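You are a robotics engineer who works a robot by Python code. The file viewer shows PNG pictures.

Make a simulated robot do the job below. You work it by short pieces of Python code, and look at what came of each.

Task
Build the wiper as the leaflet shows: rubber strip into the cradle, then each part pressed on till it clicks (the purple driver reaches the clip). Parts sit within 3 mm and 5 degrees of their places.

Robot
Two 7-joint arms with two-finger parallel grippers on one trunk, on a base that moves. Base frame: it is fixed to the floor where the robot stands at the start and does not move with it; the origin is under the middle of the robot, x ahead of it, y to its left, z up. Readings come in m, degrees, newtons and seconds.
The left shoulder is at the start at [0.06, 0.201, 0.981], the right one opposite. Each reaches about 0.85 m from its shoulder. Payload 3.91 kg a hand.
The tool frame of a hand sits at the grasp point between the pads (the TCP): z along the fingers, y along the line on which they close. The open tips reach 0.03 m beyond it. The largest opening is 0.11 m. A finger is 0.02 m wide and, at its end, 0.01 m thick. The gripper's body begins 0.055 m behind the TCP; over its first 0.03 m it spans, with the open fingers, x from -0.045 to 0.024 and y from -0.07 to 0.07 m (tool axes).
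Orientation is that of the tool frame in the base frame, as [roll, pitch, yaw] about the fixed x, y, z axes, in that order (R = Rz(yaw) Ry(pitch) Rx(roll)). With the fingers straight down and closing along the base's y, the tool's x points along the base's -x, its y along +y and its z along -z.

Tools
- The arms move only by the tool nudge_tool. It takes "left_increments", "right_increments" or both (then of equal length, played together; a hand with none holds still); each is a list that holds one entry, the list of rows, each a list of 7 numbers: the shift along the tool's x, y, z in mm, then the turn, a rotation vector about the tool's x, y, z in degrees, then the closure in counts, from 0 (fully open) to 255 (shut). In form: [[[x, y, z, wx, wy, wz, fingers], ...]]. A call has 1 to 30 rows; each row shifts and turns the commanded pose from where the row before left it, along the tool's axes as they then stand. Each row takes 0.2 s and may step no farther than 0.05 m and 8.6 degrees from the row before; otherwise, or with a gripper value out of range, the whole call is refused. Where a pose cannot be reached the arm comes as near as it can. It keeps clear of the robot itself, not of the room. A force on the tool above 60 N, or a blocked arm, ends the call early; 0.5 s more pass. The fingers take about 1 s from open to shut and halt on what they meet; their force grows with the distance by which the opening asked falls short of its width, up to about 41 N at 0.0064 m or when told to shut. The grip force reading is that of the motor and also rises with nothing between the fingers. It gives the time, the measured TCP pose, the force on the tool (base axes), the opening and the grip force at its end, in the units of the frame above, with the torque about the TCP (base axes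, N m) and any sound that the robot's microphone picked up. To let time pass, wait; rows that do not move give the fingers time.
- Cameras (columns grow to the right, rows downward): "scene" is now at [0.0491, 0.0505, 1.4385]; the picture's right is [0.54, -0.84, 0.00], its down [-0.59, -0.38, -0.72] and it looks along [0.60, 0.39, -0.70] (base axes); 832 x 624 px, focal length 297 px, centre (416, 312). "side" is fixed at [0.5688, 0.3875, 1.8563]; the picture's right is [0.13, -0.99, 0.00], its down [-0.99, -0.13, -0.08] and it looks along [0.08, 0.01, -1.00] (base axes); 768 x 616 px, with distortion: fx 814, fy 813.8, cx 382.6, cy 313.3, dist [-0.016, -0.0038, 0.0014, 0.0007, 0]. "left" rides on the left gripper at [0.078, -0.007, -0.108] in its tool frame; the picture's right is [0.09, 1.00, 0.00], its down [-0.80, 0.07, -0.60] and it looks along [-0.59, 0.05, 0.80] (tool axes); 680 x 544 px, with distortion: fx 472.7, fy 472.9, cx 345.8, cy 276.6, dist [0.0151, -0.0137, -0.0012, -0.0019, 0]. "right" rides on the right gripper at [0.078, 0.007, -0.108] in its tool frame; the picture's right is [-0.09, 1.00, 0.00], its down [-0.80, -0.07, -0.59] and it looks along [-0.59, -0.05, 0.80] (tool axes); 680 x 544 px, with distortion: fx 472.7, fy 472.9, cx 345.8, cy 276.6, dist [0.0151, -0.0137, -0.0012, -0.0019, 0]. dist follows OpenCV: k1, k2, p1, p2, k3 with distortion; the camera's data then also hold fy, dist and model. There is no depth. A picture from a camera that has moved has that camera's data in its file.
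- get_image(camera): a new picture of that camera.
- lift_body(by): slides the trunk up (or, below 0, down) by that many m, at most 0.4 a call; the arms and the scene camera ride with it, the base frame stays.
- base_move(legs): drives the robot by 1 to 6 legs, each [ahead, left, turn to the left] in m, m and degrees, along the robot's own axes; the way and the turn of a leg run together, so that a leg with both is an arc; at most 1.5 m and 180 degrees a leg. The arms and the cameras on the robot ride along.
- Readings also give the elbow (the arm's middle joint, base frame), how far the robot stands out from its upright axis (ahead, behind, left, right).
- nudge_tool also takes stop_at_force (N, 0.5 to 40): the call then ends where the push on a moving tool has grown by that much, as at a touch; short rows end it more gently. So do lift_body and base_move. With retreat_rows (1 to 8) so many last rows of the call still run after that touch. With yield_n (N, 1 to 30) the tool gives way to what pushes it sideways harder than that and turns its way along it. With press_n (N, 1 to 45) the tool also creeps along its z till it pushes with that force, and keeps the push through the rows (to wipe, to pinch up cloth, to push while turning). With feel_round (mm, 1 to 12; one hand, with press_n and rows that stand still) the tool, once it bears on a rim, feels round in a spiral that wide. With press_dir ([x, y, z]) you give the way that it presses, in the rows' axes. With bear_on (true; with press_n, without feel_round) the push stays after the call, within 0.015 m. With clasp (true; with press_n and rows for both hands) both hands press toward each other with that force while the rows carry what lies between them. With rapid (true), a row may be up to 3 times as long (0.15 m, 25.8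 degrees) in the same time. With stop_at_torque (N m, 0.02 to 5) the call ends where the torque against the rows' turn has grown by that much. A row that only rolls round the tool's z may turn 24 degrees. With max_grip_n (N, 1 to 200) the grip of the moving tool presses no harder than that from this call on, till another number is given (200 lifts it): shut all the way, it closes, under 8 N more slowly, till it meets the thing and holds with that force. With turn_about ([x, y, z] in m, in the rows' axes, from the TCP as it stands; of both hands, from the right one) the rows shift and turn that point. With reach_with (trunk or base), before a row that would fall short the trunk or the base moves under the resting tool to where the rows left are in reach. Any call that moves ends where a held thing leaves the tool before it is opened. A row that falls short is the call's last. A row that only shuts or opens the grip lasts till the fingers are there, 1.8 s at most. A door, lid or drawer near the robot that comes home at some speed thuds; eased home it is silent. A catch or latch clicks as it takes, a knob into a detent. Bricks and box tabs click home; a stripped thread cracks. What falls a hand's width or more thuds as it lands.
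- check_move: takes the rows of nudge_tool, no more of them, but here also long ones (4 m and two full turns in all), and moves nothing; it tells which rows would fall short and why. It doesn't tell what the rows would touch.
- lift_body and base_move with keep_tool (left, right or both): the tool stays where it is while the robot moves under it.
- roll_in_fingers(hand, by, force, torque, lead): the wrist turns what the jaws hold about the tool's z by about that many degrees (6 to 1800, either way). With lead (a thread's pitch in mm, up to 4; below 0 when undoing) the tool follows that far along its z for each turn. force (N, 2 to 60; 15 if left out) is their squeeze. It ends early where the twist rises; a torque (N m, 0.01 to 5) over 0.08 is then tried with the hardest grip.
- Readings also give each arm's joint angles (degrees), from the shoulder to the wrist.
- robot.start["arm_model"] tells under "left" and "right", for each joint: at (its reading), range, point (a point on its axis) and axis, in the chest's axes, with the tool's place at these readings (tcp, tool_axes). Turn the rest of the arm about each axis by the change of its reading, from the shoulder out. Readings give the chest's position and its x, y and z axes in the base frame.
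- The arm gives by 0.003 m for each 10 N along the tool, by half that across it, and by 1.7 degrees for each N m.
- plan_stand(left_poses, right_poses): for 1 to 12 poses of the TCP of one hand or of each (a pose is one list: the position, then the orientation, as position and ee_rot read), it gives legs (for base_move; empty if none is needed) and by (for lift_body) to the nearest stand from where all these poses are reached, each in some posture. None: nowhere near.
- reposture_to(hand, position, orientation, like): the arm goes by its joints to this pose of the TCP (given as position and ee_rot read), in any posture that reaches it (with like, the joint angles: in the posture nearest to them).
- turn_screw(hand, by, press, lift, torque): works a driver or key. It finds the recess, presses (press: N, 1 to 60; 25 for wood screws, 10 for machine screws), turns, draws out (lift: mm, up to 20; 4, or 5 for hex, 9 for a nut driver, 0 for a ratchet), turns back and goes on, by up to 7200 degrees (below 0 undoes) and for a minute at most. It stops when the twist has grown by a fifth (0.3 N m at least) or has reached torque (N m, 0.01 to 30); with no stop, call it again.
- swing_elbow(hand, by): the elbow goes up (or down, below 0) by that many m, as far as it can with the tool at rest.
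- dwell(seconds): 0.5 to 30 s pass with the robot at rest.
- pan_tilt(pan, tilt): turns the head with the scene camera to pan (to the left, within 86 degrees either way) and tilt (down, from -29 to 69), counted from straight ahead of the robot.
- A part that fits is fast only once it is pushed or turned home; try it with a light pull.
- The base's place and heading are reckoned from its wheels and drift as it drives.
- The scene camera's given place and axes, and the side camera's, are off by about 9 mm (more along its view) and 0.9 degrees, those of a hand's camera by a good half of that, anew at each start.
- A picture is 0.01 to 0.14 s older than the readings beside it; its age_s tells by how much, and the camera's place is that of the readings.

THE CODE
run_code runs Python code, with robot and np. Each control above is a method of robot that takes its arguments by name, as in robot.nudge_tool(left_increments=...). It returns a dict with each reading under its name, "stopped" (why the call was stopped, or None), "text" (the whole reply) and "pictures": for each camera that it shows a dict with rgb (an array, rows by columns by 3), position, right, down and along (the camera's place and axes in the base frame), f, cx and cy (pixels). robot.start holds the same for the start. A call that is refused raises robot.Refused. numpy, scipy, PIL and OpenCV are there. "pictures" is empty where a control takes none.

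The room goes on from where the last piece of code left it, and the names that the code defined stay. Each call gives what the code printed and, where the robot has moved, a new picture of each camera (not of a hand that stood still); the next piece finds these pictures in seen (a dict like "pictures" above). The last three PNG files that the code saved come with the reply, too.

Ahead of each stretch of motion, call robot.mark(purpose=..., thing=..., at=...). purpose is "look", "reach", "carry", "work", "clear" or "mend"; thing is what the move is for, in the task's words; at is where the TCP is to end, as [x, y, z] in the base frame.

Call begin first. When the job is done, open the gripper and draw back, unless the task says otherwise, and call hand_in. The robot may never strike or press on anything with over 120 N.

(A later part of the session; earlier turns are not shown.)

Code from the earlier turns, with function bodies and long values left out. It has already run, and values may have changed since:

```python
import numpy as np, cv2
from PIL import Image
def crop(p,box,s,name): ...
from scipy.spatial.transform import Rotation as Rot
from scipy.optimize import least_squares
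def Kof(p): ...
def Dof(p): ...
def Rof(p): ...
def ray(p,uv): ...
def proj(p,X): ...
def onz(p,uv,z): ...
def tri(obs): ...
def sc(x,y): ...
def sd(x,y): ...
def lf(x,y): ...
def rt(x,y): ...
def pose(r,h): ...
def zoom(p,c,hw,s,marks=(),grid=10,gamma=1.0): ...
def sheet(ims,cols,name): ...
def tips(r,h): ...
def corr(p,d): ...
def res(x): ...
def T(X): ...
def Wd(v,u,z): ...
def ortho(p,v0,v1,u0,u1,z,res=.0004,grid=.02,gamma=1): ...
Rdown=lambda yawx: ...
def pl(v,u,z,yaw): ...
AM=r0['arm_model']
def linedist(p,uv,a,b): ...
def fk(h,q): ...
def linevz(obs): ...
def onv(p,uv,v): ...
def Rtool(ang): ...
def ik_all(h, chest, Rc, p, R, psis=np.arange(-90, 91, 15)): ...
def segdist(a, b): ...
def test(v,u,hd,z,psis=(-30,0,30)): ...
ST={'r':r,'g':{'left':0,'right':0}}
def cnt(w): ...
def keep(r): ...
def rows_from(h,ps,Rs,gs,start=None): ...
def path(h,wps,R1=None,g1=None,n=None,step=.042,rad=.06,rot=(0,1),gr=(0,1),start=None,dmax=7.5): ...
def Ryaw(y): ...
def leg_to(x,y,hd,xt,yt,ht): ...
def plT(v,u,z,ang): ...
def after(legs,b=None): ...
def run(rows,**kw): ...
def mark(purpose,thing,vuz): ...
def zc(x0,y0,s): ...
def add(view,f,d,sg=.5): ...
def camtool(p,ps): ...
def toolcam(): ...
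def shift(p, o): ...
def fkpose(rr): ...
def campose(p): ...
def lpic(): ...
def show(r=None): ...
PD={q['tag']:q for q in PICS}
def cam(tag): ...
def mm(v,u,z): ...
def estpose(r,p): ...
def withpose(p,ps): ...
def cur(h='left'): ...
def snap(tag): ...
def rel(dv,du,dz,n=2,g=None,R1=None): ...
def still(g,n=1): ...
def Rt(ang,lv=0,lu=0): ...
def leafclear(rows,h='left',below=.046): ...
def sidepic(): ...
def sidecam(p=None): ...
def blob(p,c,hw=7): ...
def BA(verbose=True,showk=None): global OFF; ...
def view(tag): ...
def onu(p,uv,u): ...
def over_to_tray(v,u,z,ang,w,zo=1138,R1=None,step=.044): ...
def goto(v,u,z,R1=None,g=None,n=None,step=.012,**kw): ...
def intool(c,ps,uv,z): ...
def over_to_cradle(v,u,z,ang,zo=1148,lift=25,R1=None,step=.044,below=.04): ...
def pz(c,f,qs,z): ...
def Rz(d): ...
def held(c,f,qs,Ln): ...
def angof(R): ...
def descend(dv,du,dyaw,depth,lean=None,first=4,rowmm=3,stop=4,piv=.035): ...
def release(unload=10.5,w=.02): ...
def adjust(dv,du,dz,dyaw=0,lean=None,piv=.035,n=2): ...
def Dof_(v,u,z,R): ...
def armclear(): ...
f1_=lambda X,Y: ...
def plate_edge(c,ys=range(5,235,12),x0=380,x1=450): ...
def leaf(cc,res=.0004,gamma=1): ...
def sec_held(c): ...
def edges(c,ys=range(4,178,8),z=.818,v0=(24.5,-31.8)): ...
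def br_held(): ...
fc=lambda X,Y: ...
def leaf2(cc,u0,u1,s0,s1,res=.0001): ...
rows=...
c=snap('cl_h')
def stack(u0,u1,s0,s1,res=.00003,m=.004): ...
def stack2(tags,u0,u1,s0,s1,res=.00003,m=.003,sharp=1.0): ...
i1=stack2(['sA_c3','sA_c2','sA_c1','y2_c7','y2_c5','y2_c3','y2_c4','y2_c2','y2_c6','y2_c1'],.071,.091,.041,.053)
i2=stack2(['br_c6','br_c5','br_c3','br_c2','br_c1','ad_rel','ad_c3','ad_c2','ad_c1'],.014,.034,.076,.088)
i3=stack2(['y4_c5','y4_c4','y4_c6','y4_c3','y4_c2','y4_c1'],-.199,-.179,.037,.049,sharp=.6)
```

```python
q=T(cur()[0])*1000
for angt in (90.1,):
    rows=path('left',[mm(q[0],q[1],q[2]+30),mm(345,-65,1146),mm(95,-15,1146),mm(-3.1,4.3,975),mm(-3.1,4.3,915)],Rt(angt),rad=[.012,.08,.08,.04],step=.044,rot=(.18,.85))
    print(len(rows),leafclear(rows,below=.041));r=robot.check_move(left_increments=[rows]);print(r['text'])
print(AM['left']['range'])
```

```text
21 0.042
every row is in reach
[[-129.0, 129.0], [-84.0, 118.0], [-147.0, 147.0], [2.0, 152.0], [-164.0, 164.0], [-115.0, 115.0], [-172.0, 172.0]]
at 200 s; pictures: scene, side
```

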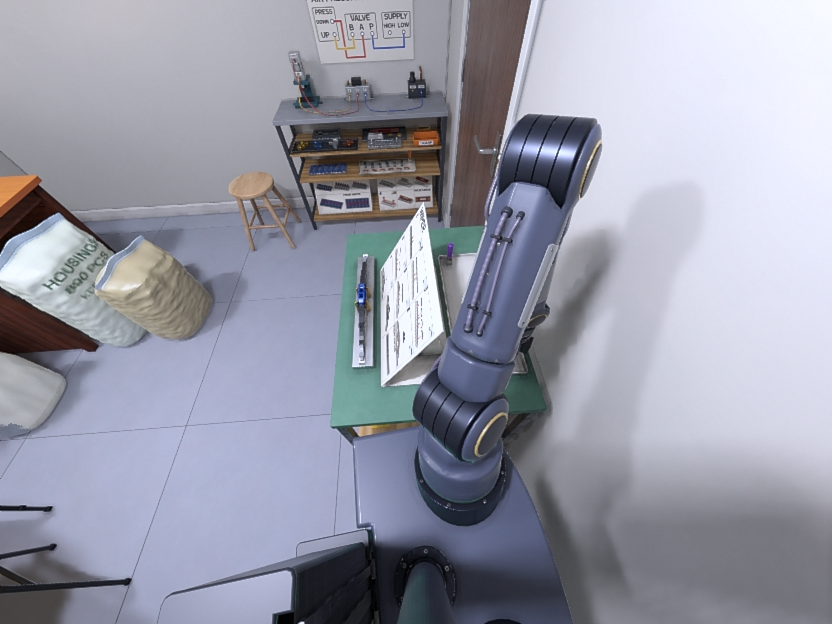

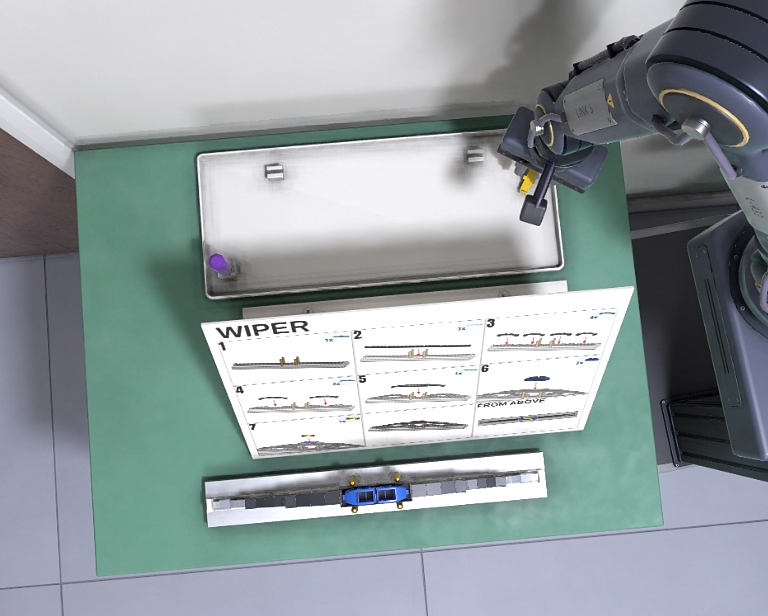

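```python
r=ST['r'];chest=np.array(r['chest position']);Rc=np.array(r['chest axes']).T;m=AM['left'];rg=np.array(m['range'])
def ikpsi(p,R,psi,q0):
    S_=Rc@np.array(m['point'][1])+chest;Wr=p-R[:,2]*.205;D=np.linalg.norm(Wr-S_)
    e=(Wr-S_)/D;a=(.338**2-.312**2+D*D)/(2*D);hh=np.sqrt(.338**2-a*a)
    up=np.array([0,0,1.])-e*e[2];up/=np.linalg.norm(up);sd_=np.cross(up,e)
    E=S_+a*e+hh*(up*np.cos(np.radians(psi))+sd_*np.sin(np.radians(psi)))
    def f(q):
        pp,RR,ps,_=fk('left',q)
        return np.r_[(Rc@pp+chest-p)*10,Rot.from_matrix(Rc@RR@R.T).as_rotvec(),(Rc@ps[3]+chest-E)*3]
    s=least_squares(f,q0,max_nfev=60);return s.x,E,s.cost,segdist(T(E),T(Wr))
for pos in [(-3.1,4.3,915),(95,-15,1146)]:
  q0=np.array([88,36,-33,85,36,50,-229.])
  for psi in range(-30,61,10):
    q_,E,co,sd=ikpsi(mm(*pos),Rt(90.1 if pos[2]<1000 else 104),psi,q0);q0=q_;print(psi,q_.round(0),(T(E)*1000).round(0),round(co,4),round(sd,3))
  print()
```

```text
-30 [  84.   36.  -40.   85.   39.   53. -231.] [ 189. -152. 1309.] 0.0 0.182
-20 [  94.   32.  -24.   85.   27.   49. -223.] [ 158. -166. 1326.] 0.0 0.194
-10 [ 106.   31.   -6.   85.   14.   46. -214.] [ 125. -182. 1335.] 0.0 0.203
0 [ 119.   31.   12.   85.   -0.   45. -205.] [  90. -198. 1339.] 0.0 0.203
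10 [ 130.   33.   30.   85.  -14.   46. -195.] [  55. -214. 1335.] 0.0 0.203
20 [ 139.   37.   45.   85.  -27.   49. -186.] [  22. -229. 1326.] 0.0 0.203
30 [ 145.   42.   57.   85.  -39.   53. -178.] [ -10. -244. 1309.] 0.0 0.203
40 [ 149.   48.   68.   85.  -50.   58. -172.] [ -38. -257. 1288.] 0.0 0.203
50 [ 152.   54.   77.   85.  -59.   63. -168.] [ -63. -268. 1261.] 0.0 0.203
60 [ 153.   61.   85.   85.  -68.   70. -164.] [ -82. -277. 1229.] 0.0 0.203

-30 [  28.   17.  -92.   83.   27.   80. -200.] [ 268. -268. 1407.] 0.0 0.304
-20 [  29.   11.  -83.   83.   18.   77. -194.] [ 237. -284. 1421.] 0.0 0.305
-10 [  44.    5.  -61.   83.    9.   75. -187.] [ 203. -297. 1429.] 0.0 0.305
0 [ 147.    4.   50.   83.    0.   75. -180.] [ 167. -307. 1432.] 0.0 0.305
10 [ 171.    9.   81.   83.   -9.   75. -173.] [ 130. -315. 1429.] 0.0 0.305
20 [ 173.   16.   91.   83.  -18.   77. -166.] [  94. -319. 1421.] 0.0 0.305
30 [ 172.   22.   97.   83.  -27.   80. -159.] [  60. -320. 1407.] 0.0 0.305
40 [ 169.   28.  103.   83.  -35.   83. -153.] [  27. -317. 1388.] 0.0 0.305
50 [ 166.   35.  108.   83.  -42.   87. -148.] [  -1. -311. 1365.] 0.0 0.305
60 [ 162.   40.  112.   83.  -50.   92. -143.] [ -26. -302. 1338.] 0.0 0.305
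at 200 s; pictures: none, as the robot has not moved
```

```python
fz0=zc(270,95,6);fz=lambda X,Y:fz0(X-929,Y)
pts_={'legL':(1255,172),'legR':(1392,180),'nearL':(1237,222),'nearRi':(1385,233),'farL':(1213,758),'farRi':(1345,768),'slitNL':(1235,275),'slitFL':(1216,716),'lugL1':(1180,468),'lugL2':(1179,537),'lugR1':(1434,490),'lugR2':(1429,556),'bodyL':(1225,465),'bodyR':(1392,485),'bodyL2':(1222,542),'bodyR2':(1383,556)}
legs_=pz(c,fz,[pts_['legL'],pts_['legR']],803.5);print('legs',legs_.round(2))
for zz in (813,814,815,816):
    P_={k_:pz(c,fz,[v_],zz)[0] for k_,v_ in pts_.items()};ax_=(P_['farL']-P_['nearL'])[:2];Ln=np.linalg.norm(ax_);ax_/=Ln;ay=np.array([-ax_[1],ax_[0]])
    ce=np.mean([P_[k_] for k_ in('lugL1','lugL2','lugR1','lugR2')],0)
    print(zz,'len %.2f'%Ln,'centre',ce.round(2),'dir %.2f'%np.degrees(np.arctan2(ax_[1],ax_[0])),'legs along',((legs_[:,:2]-ce[:2])@ax_).round(2),'across',((legs_[:,:2]-ce[:2])@ay).round(2),{k_:(round((P_[k_]-ce)[:2]@ax_,1),round((P_[k_]-ce)[:2]@ay,1)) for k_ in P_ if not k_.startswith('leg')} if zz==815 else '')
sheet([ortho(cam(t),.345,.375,-.235,-.2,.815,res=.00007,grid=.005,gamma=.8) for t in ('ad_h','ad_grip','cl_h')],3,'a.png')
```

```text
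legs [[ 354.05 -220.2   803.5 ]
 [ 358.42 -212.6   803.5 ]]
813 len 37.82 centre [ 372.47 -225.97  813.  ] dir -30.88 legs along [-18.77 -18.92] across [-4.5   4.26] 
814 len 37.59 centre [ 372.05 -225.73  814.  ] dir -30.88 legs along [-18.29 -18.44] across [-4.49  4.27] 
815 len 37.37 centre [ 371.63 -225.49  815.  ] dir -30.88 legs along [-17.81 -17.96] across [-4.48  4.29] {'nearL': (np.float64(-18.7), np.float64(-5.3)), 'nearRi': (np.float64(-18.7), np.float64(3.7)), 'farL': (np.float64(18.6), np.float64(-5.3)), 'farRi': (np.float64(18.8), np.float64(3.8)), 'slitNL': (np.float64(-15.4), np.float64(-5.2)), 'slitFL': (np.float64(15.4), np.float64(-5.2)), 'lugL1': (np.float64(-2.5), np.float64(-8.2)), 'lugL2': (np.float64(2.3), np.float64(-8.1)), 'lugR1': (np.float64(-2.2), np.float64(8.1)), 'lugR2': (np.float64(2.4), np.float64(8.2)), 'bodyL': (np.float64(-2.9), np.float64(-5.3)), 'bodyR': (np.float64(-2.4), np.float64(5.4)), 'bodyL2': (np.float64(2.4), np.float64(-5.3)), 'bodyR2': (np.float64(2.7), np.float64(5.2))}
816 len 37.15 centre [ 371.21 -225.26  816.  ] dir -30.88 legs along [-17.32 -17.48] across [-4.47  4.3 ]
at 200 s; pictures: a.png
```

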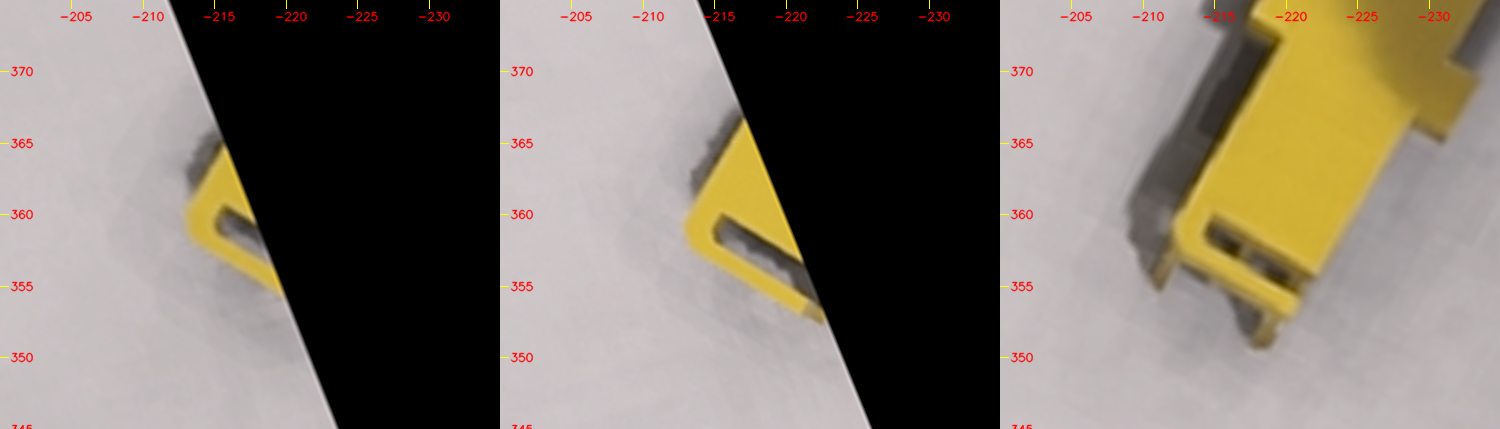

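```python
rows=path('left',[mm(372.25,-225.85,851)],Rt(-120.9),cnt(.045),n=13,gr=(0,.7))
p,R=cur();st_=(mm(372.25,-225.85,851),Rt(-120.9))
w_=np.abs(np.array(rows)[:,3:6]).max();print(w_)
if w_>8.5: rows=path('left',[mm(372.25,-225.85,851)],Rt(-120.9),cnt(.045),n=14,gr=(0,.7));print(np.abs(np.array(rows)[:,3:6]).max())
rows=rows+[[0,0,3,0,0,0,cnt(.045)]]*2
r=robot.check_move(left_increments=[rows]);print(r['text'])
mark('reach','yellow clip',(.3723,-.2258,.840))
if r['text'].startswith('every'):
    run(rows)
    c=snap('cl_pre');armclear()
    sheet([ortho(c,.335,.41,-.265,-.19,.8135,res=.0001,grid=.005,gamma=.8),zoom(c,(330,210),(125,100),4,grid=10,gamma=.8)],2,'a.png')
```

```text
8.239475455224051
every row is in reach
t 202.8 vuz [ 372.22 -224.51  845.39] ang -121.09 lean -0.32 -0.07 F [-0.5  0.5  0.8] M [-0.02 -0.01  0.01] w 0.0451 gf 0.0 elb [ 0.355 -0.251  1.358] q [22, 33, -28, 129, 2, 6, 7] cz 1.1188 stopped None
upper 0.164 fore 0.172 psi -1 D 0.280
at 203 s; pictures: scene, left, side, a.png
```

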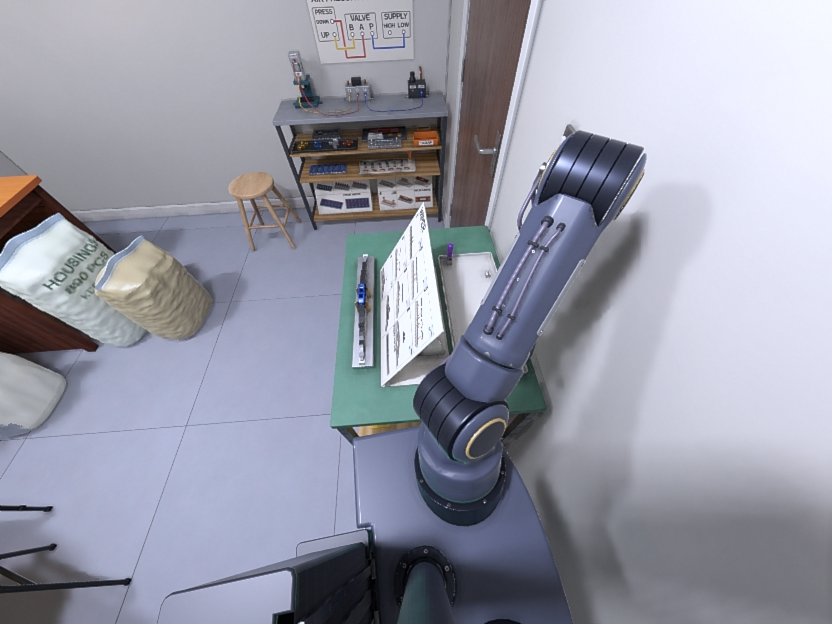

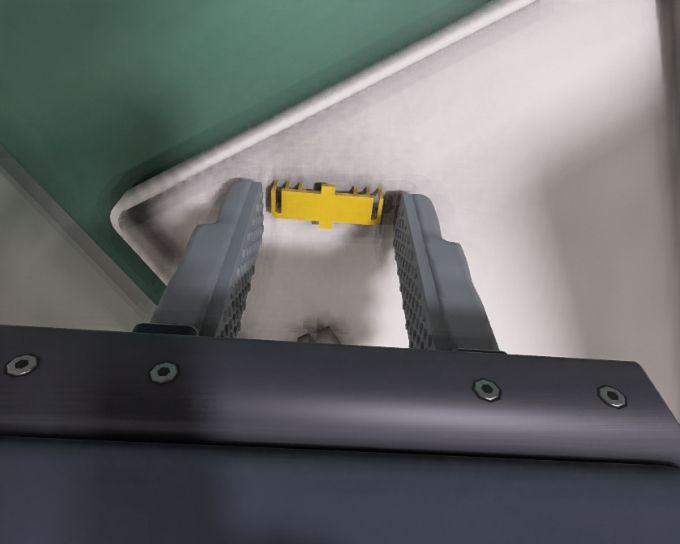

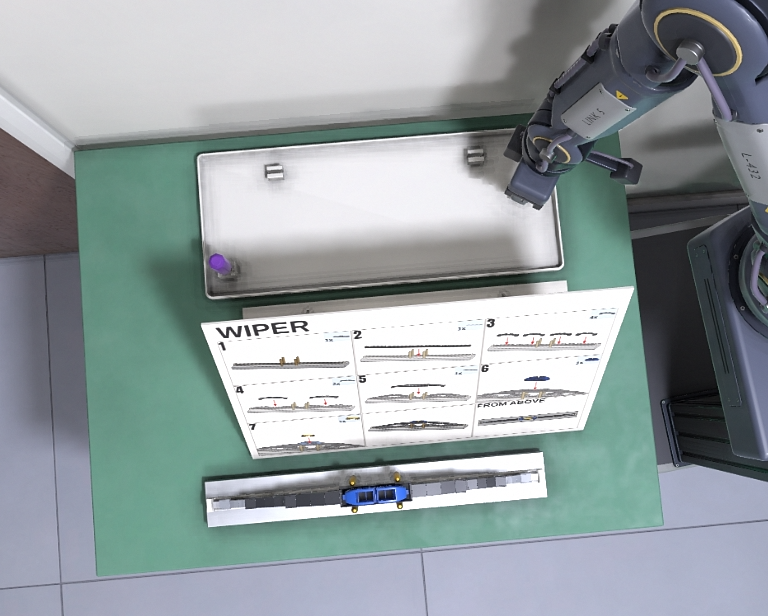

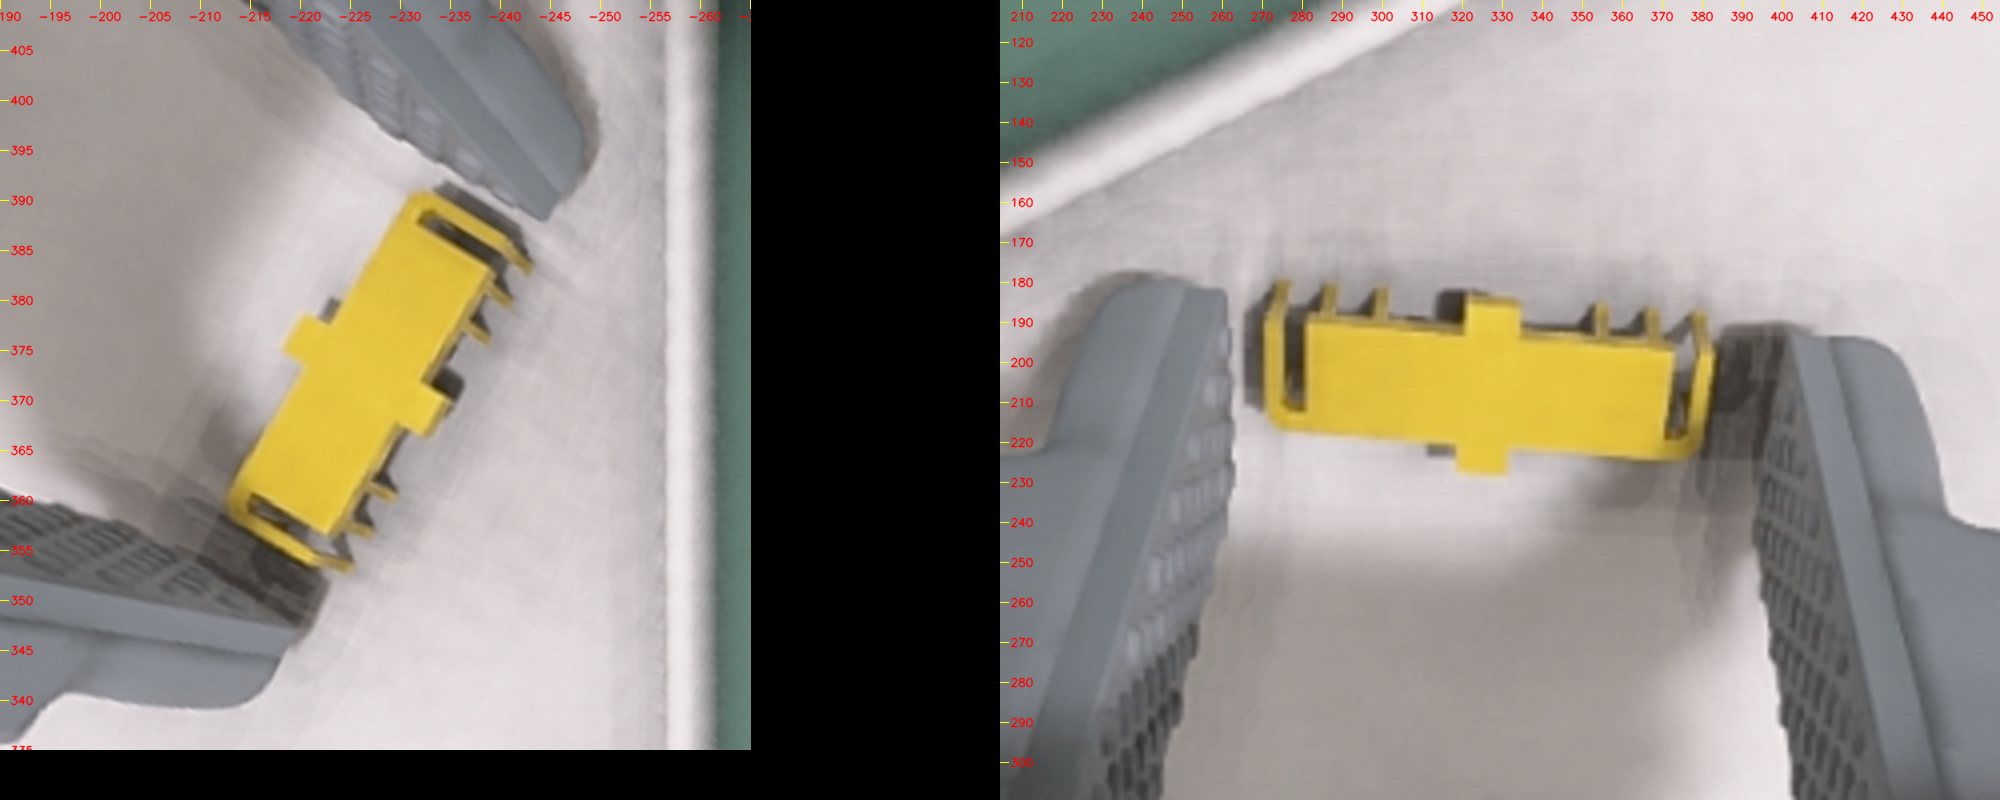

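```python
r=run(rel(.3,-1.4,-5.3,n=3),stop_at_force=4)
if not r['stopped']:
    run(still(255,1),max_grip_n=15)
c=snap('cl_grip')
sheet([zoom(c,(330,210),(90,60),8,grid=10,gamma=.8)],1,'a.png')
```

```text
t 203.7 vuz [ 371.89 -225.62  839.31] ang -121.13 lean -0.34 -0.04 F [ 1.4  0.8 -0.2] M [ 0.01 -0.01  0.02] w 0.0451 gf 0.1 elb [ 0.357 -0.25   1.355] q [23, 34, -27, 129, 2, 5, 7] cz 1.1188 stopped None
t 204.9 vuz [ 372.05 -225.9   839.15] ang -121.16 lean -0.15 -0.12 F [-0.9  0.7  1.7] M [-0.01  0.   -0.04] w 0.0375 gf 12.1 elb [ 0.356 -0.247  1.355] q [24, 34, -26, 129, 2, 5, 7] cz 1.1188 stopped None
at 205 s; pictures: scene, left, side, a.png
```

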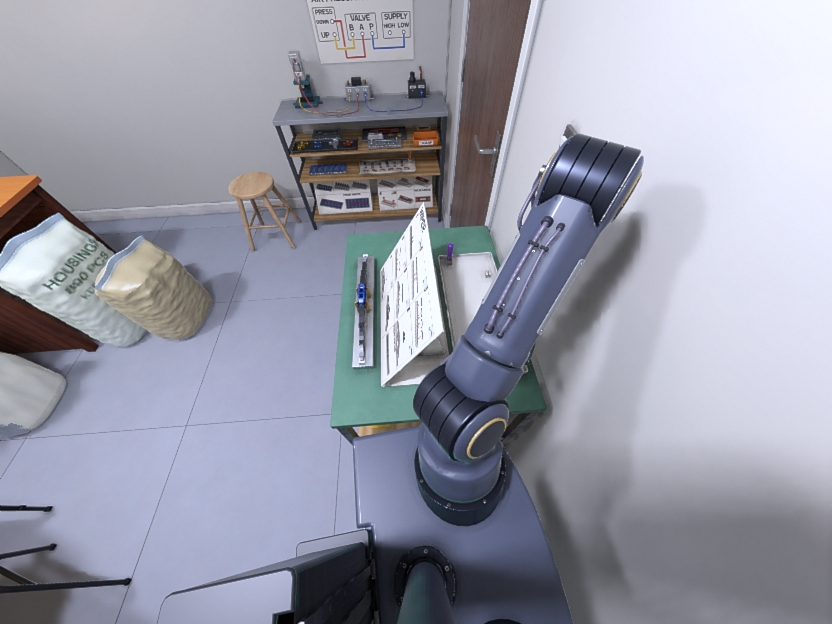

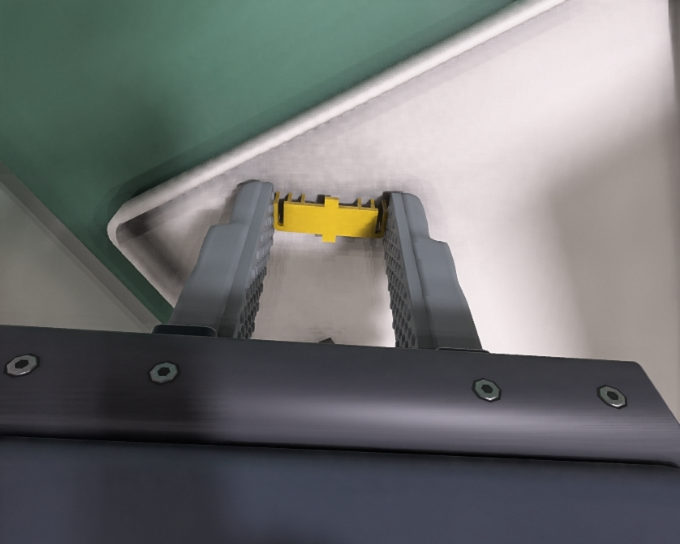

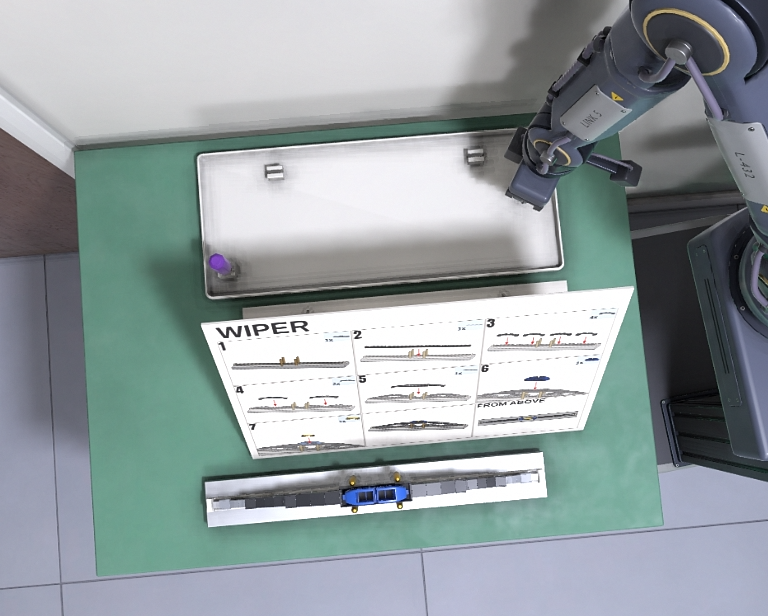

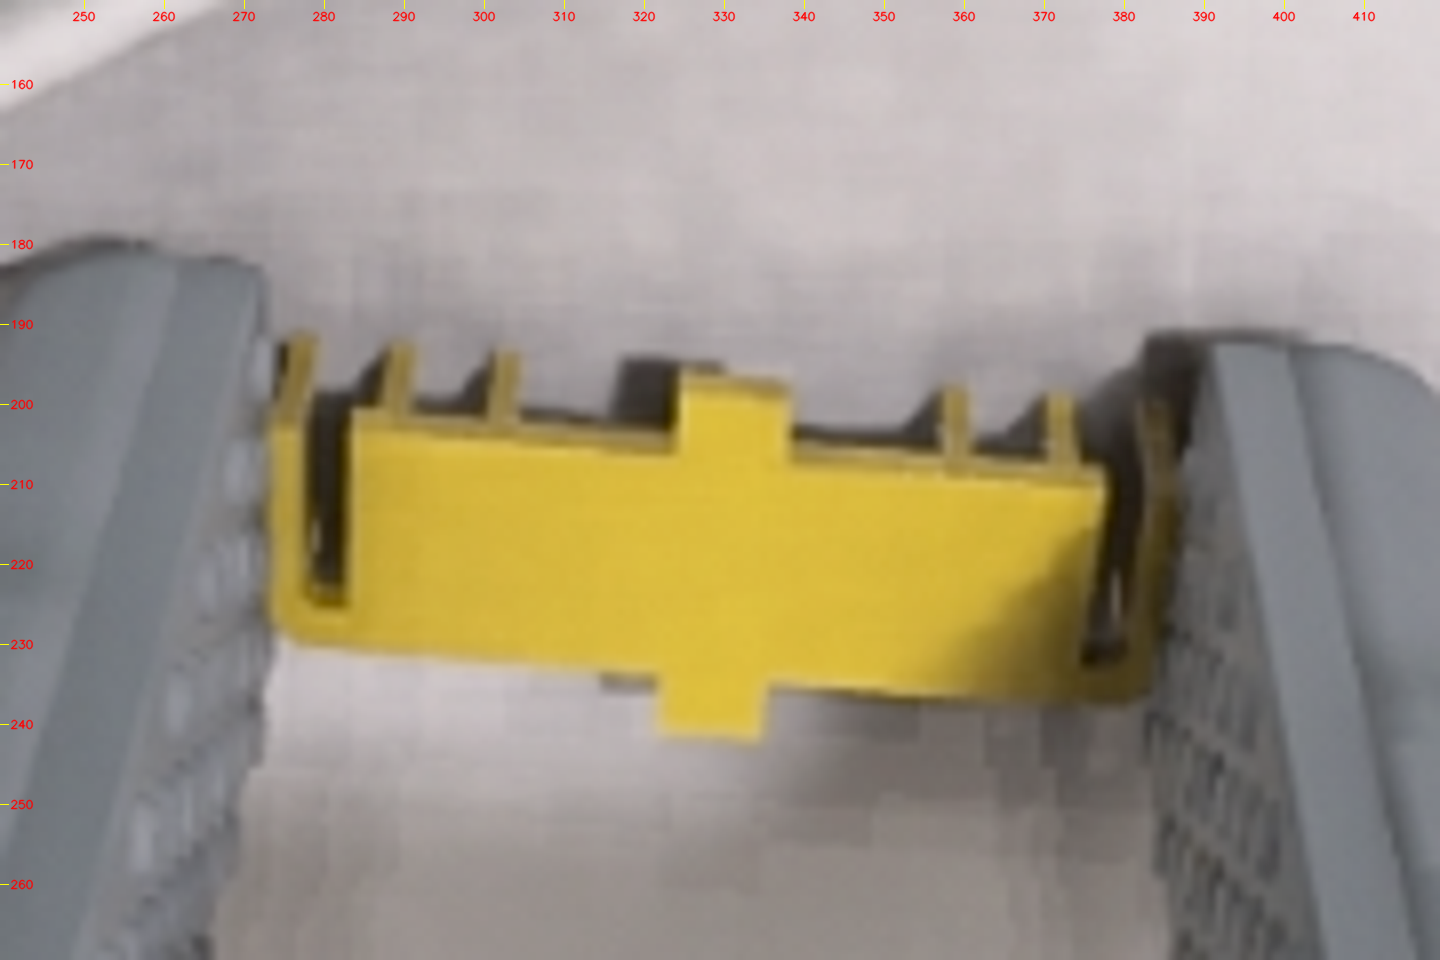

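```python
fC=zc(240,150,8);qc=[(352,428),(1106,487),(678,388),(792,397),(660,735),(762,741),(330,645),(1090,703)]
p,R=cur()
for zz in (813,813.5,814):
    a=pz(c,fC,qc,zz);Ic=np.array([R.T@(mm(*x)-p)*1000 for x in a]);print(zz,'len',(Ic[1,1]-Ic[0,1]).round(2),'lug span',(Ic[2:4,0].mean()-Ic[4:6,0].mean()).round(2),'centre',Ic[2:6].mean(0).round(2),'skew',np.degrees((Ic[1,0]-Ic[0,0])/31).round(2),np.degrees((Ic[7,0]-Ic[6,0])/33).round(2))
a=pz(c,fC,qc,813.5);Ic=np.array([R.T@(mm(*x)-p)*1000 for x in a]);print(Ic.round(2))
print('leg tips',np.array([R.T@(mm(*x)-p)*1000 for x in pz(c,fC,[(305,333),(402,342),(508,350),(955,387),(1060,394),(1153,402)],803.5)]).round(2))
q=T(p)*1000
rows=path('left',[mm(q[0],q[1],q[2]+35),mm(340,-60,1148),mm(95,-15,1148),mm(-3.2,4.4,975),mm(-3.2,4.4,921.5)],Rt(-179.8),rad=[.012,.08,.08,.04],step=.044,rot=(.25,.85))
lc=leafclear(rows,below=.037);print(len(rows),lc);r=robot.check_move(left_increments=[rows]);print(r['text'])
```

```text
813 len 31.4 lug span 16.83 centre [-0.63  0.03 26.15] skew -0.2 -0.32
813.5 len 31.29 lug span 16.77 centre [-0.34  0.02 25.65] skew -0.2 -0.32
814 len 31.17 lug span 16.71 centre [-0.05  0.01 25.15] skew -0.19 -0.32
[[  5.09 -15.62  25.65]
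 [  4.99  15.67  25.68]
 [  8.05  -2.38  25.67]
 [  8.04   2.3   25.68]
 [ -8.76  -2.15  25.62]
 [ -8.7    2.3   25.62]
 [ -5.39 -16.47  25.61]
 [ -5.57  16.33  25.65]]
leg tips [[  4.09 -18.6   35.64]
 [  4.02 -14.42  35.64]
 [  4.03  -9.83  35.65]
 [  3.9    9.75  35.67]
 [  3.95  14.38  35.68]
 [  3.9   18.51  35.68]]
21 0.046
every row is in reach
at 205 s; pictures: scene, side
```

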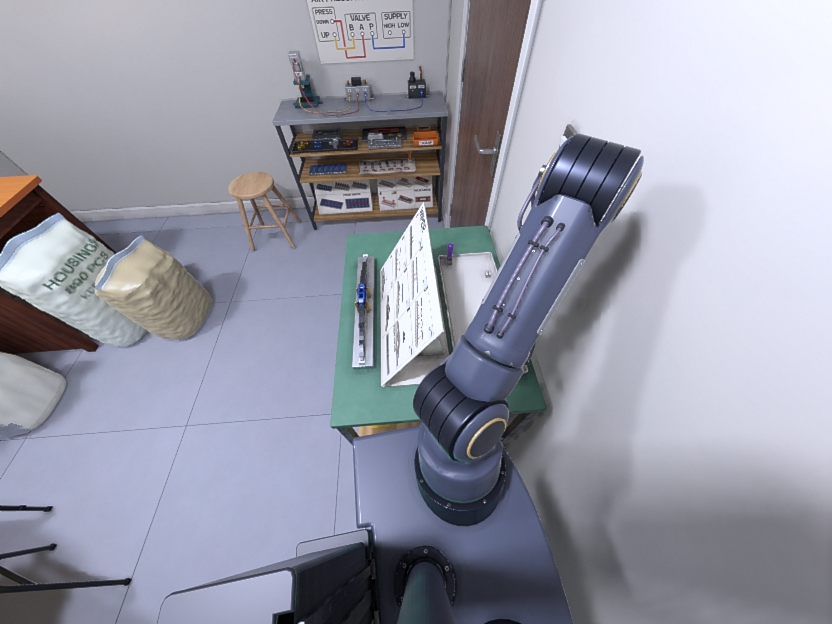

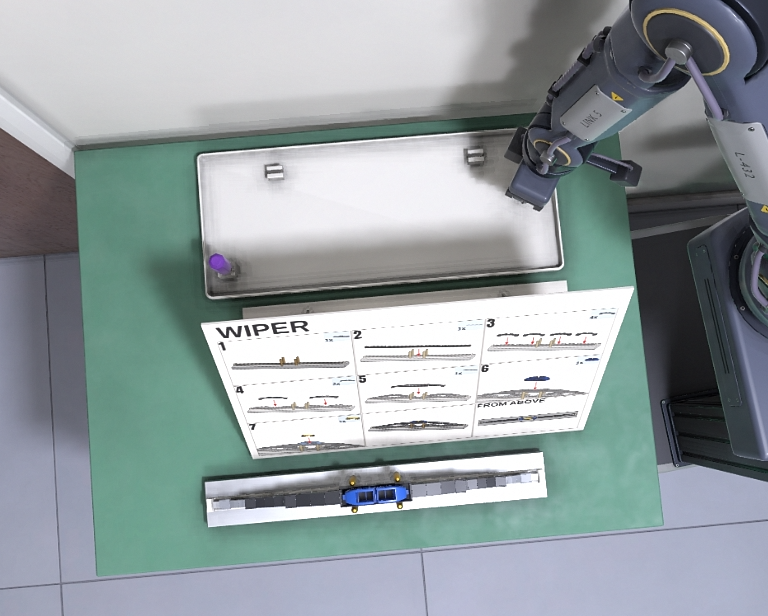

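```python
mark('carry','yellow clip',(-.0035,.0045,.911))
run(rows)
c=snap('cl_c1')
sheet([zoom(c,(335,195),(125,75),7,grid=10,gamma=.7)],1,'a.png')
```

```text
t 210.0 vuz [ -3.52   4.21 921.94] ang -179.88 lean 0.16 0.03 F [0.3 0.3 0.4] M [0.   0.02 0.  ] w 0.0375 gf 12.1 elb [ 0.216 -0.138  1.293] q [77, 39, -53, 85, 48, 58, -147] cz 1.1179 stopped None
at 210 s; pictures: scene, left, side, a.png
```

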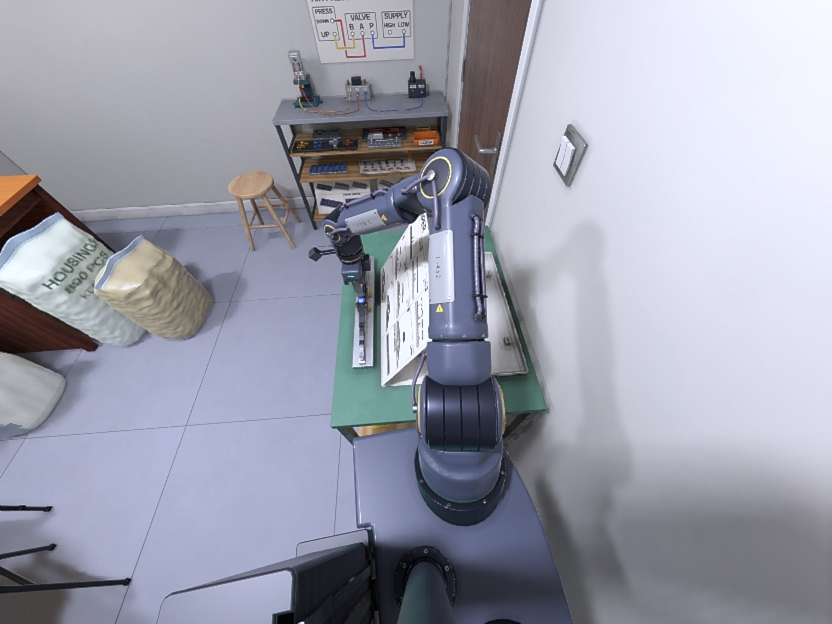

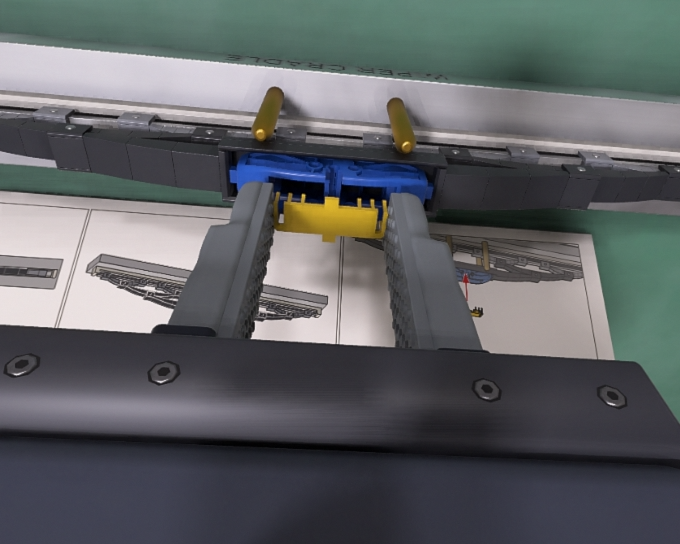

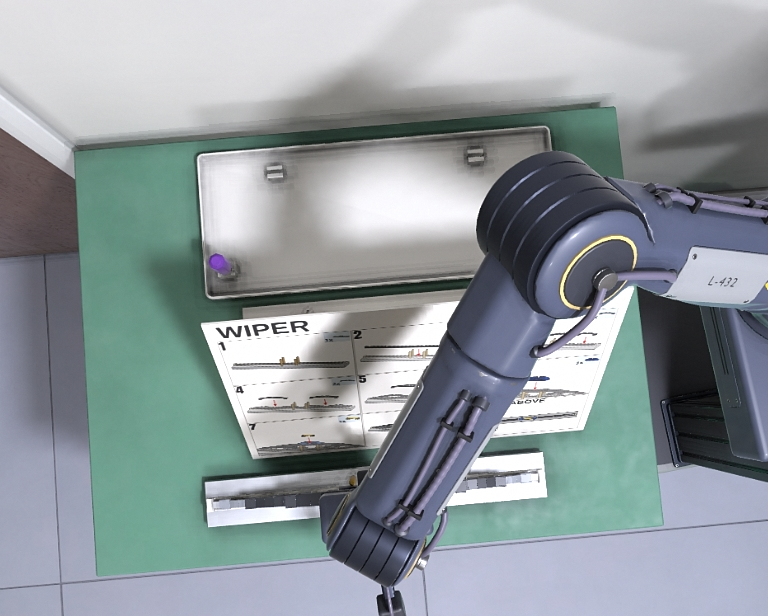

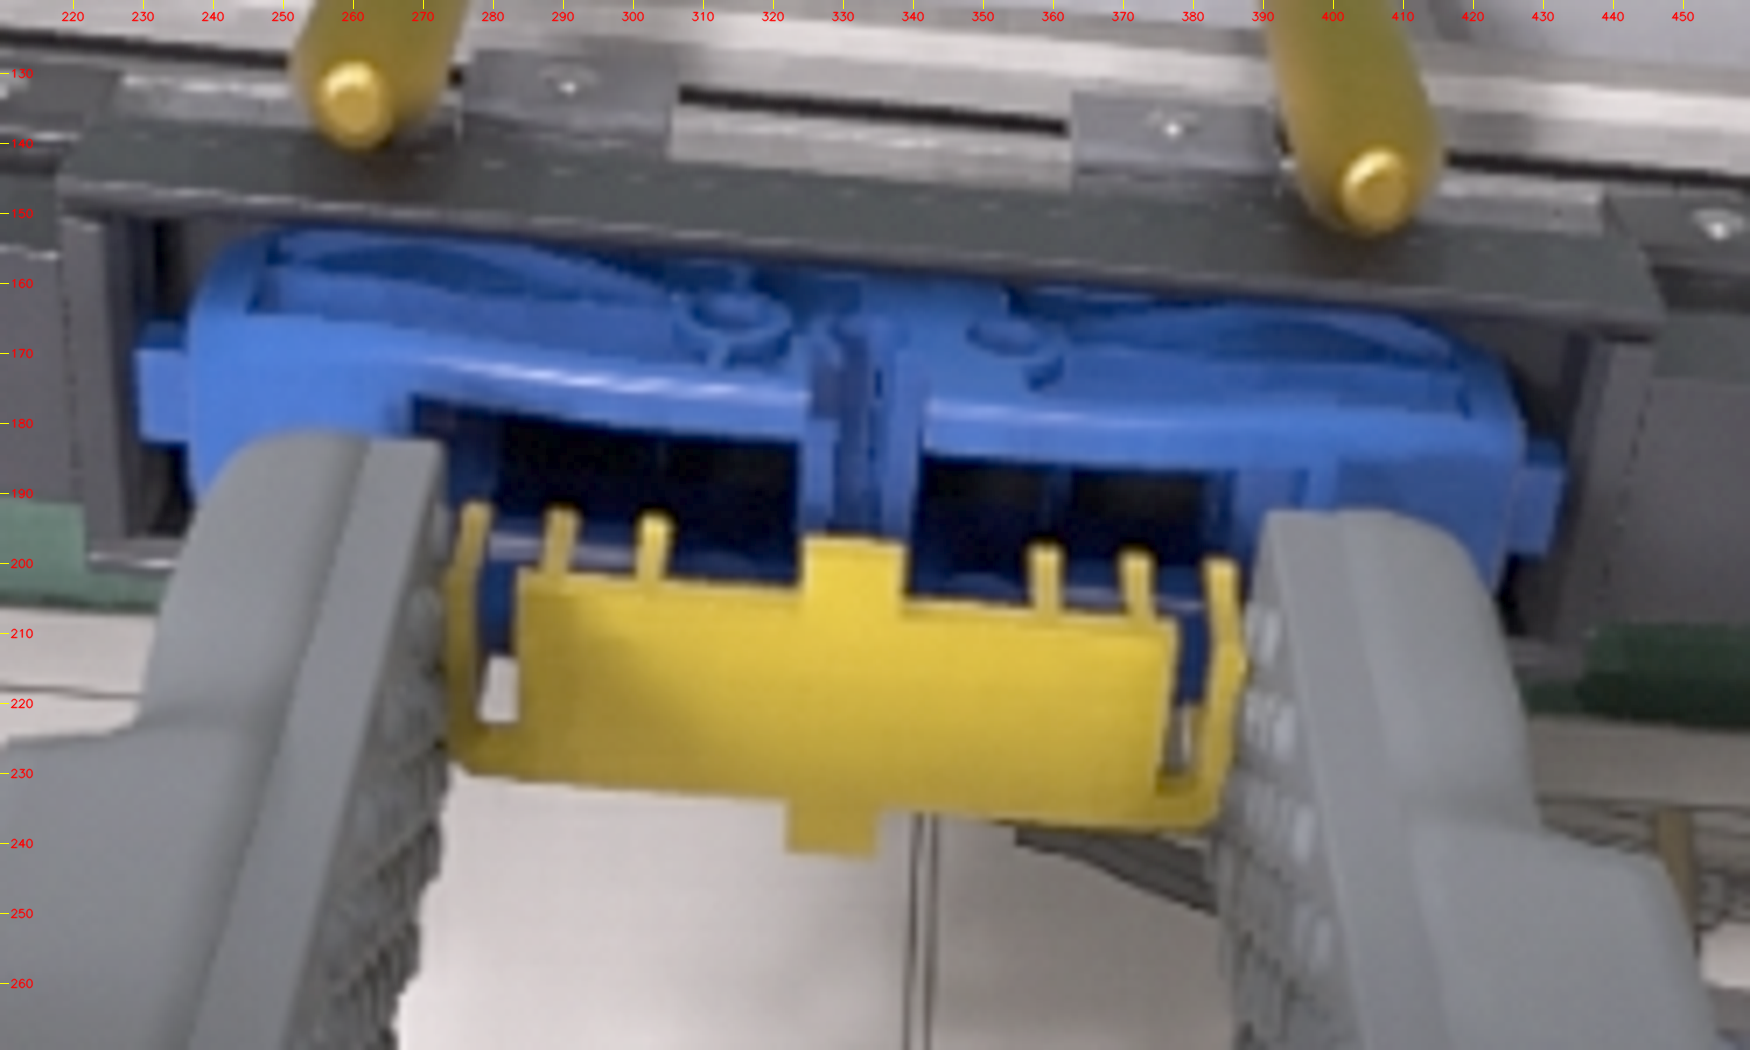

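```python
fD=zc(210,120,7)
def fit_ad(c,obs):
    def mdl(x):
        a=np.radians(x[3]);eu=np.array([np.sin(a),np.cos(a),0]);ev=np.array([np.cos(a),-np.sin(a),0])
        return np.array([mm(*(x[:3]+m[0]*eu+m[1]*ev+np.array([0,0,m[2]]))) for m,_ in obs])
    s=least_squares(lambda x:(proj(c,mdl(x))-np.array([u for _,u in obs])).ravel(),[-3.5,4.5,881,0]);print('adapter top centre',s.x.round(2),'res',s.fun.round(1));return s.x
obs=[((39.05,-2.6,-11.6),fD(1563,468)),((39.05,2.6,-11.6),fD(1552,555)),((-39.05,-2.6,-11.6),fD(137,350)),((-39.05,2.6,-11.6),fD(138,440)),((-23.3,-6.17,-1.75),fD(413,396)),((23.3,-6.17,-1.75),fD(1338,472)),((-3.03,-6.17,0),fD(805,441)),((3.03,-6.17,0),fD(925,452))]
xa=fit_ad(c,obs)
def cl_held():
    p,R=cur();a=np.array([T(p+R@x/1000)*1000 for x in Ic]);print('clip top centre',a[2:6].mean(0).round(2),'body mid v %.2f'%a[[0,1,6,7],0].mean(),'slope %.2f'%np.degrees((a[1,0]-a[0,0]+a[7,0]-a[6,0])/(a[1,1]-a[0,1]+a[7,1]-a[6,1])));return a
a=cl_held()
print('pins',pz(c,fD,[(352,100),(1377,188)],866).round(2))
Image.fromarray(zoom(c,(340,160),(340,70),2.8,grid=0,gamma=.6)[::-1,::-1].copy()).save('a.png')
```

```text
adapter top centre [ -3.37   4.81 881.1    0.16] res [ 1.6  0.4  0.4  0.1 -0.1  0.   0.5 -0.1 -0.4 -0.3 -2.8 -0.3  0.5  0.2  0.4  0.1]
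clip top centre [ -3.11   4.24 896.29] body mid v -3.23 slope 0.13
pins [[-19.44 -23.01 866.  ]
 [-19.49  30.97 866.  ]]
at 210 s; pictures: a.png
```

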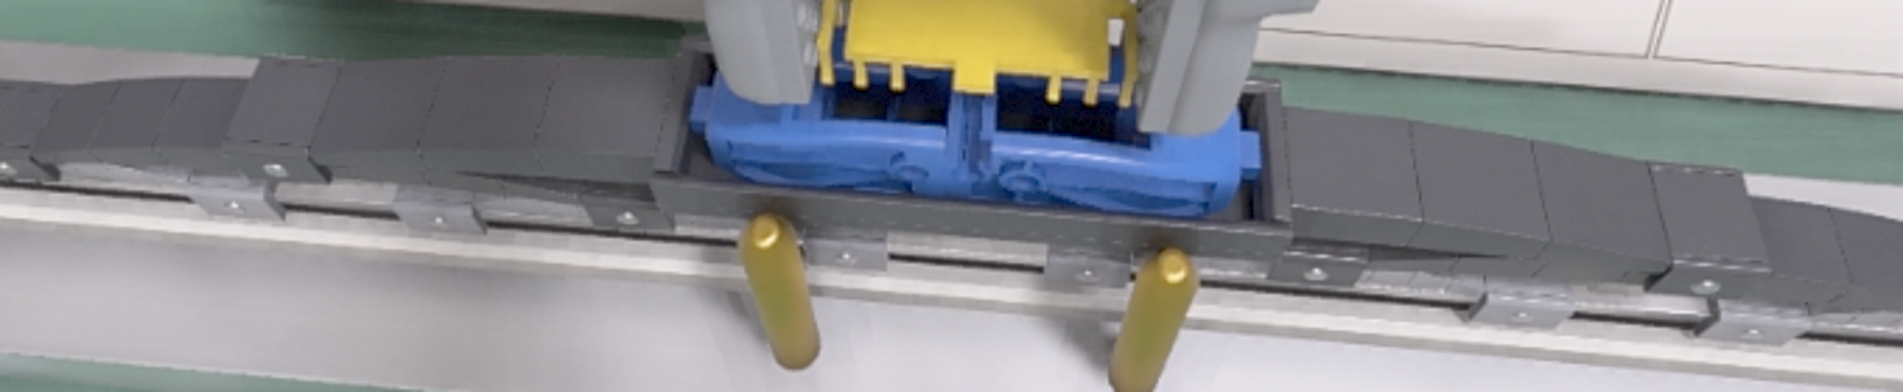

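```python
xa=fit_ad(c,obs[:5]+obs[6:])
r=run(rel(-.05,.3,-10.3,n=5),stop_at_force=2.5)
c=snap('cl_c2');a=cl_held()
sheet([zoom(c,(335,205),(125,75),7,grid=10,gamma=.7)],1,'a.png')
```

```text
adapter top centre [ -2.97   4.65 880.25   0.09] res [ 0.6  0.2 -0.5 -0.2 -0.1  0.1  0.6 -0.1 -0.5 -0.3  0.1  0.2 -0.2  0. ]
t 211.4 vuz [ -3.88   3.27 912.6 ] ang -179.90 lean 0.17 0.05 F [ 0.1 -0.4  0.5] M [ 0.    0.01 -0.04] w 0.0375 gf 12.0 elb [ 0.215 -0.14   1.289] q [78, 40, -52, 85, 49, 57, -147] cz 1.1179 stopped None
clip top centre [ -3.47   3.31 886.95] body mid v -3.59 slope 0.15
at 211 s; pictures: scene, left, side, a.png
```

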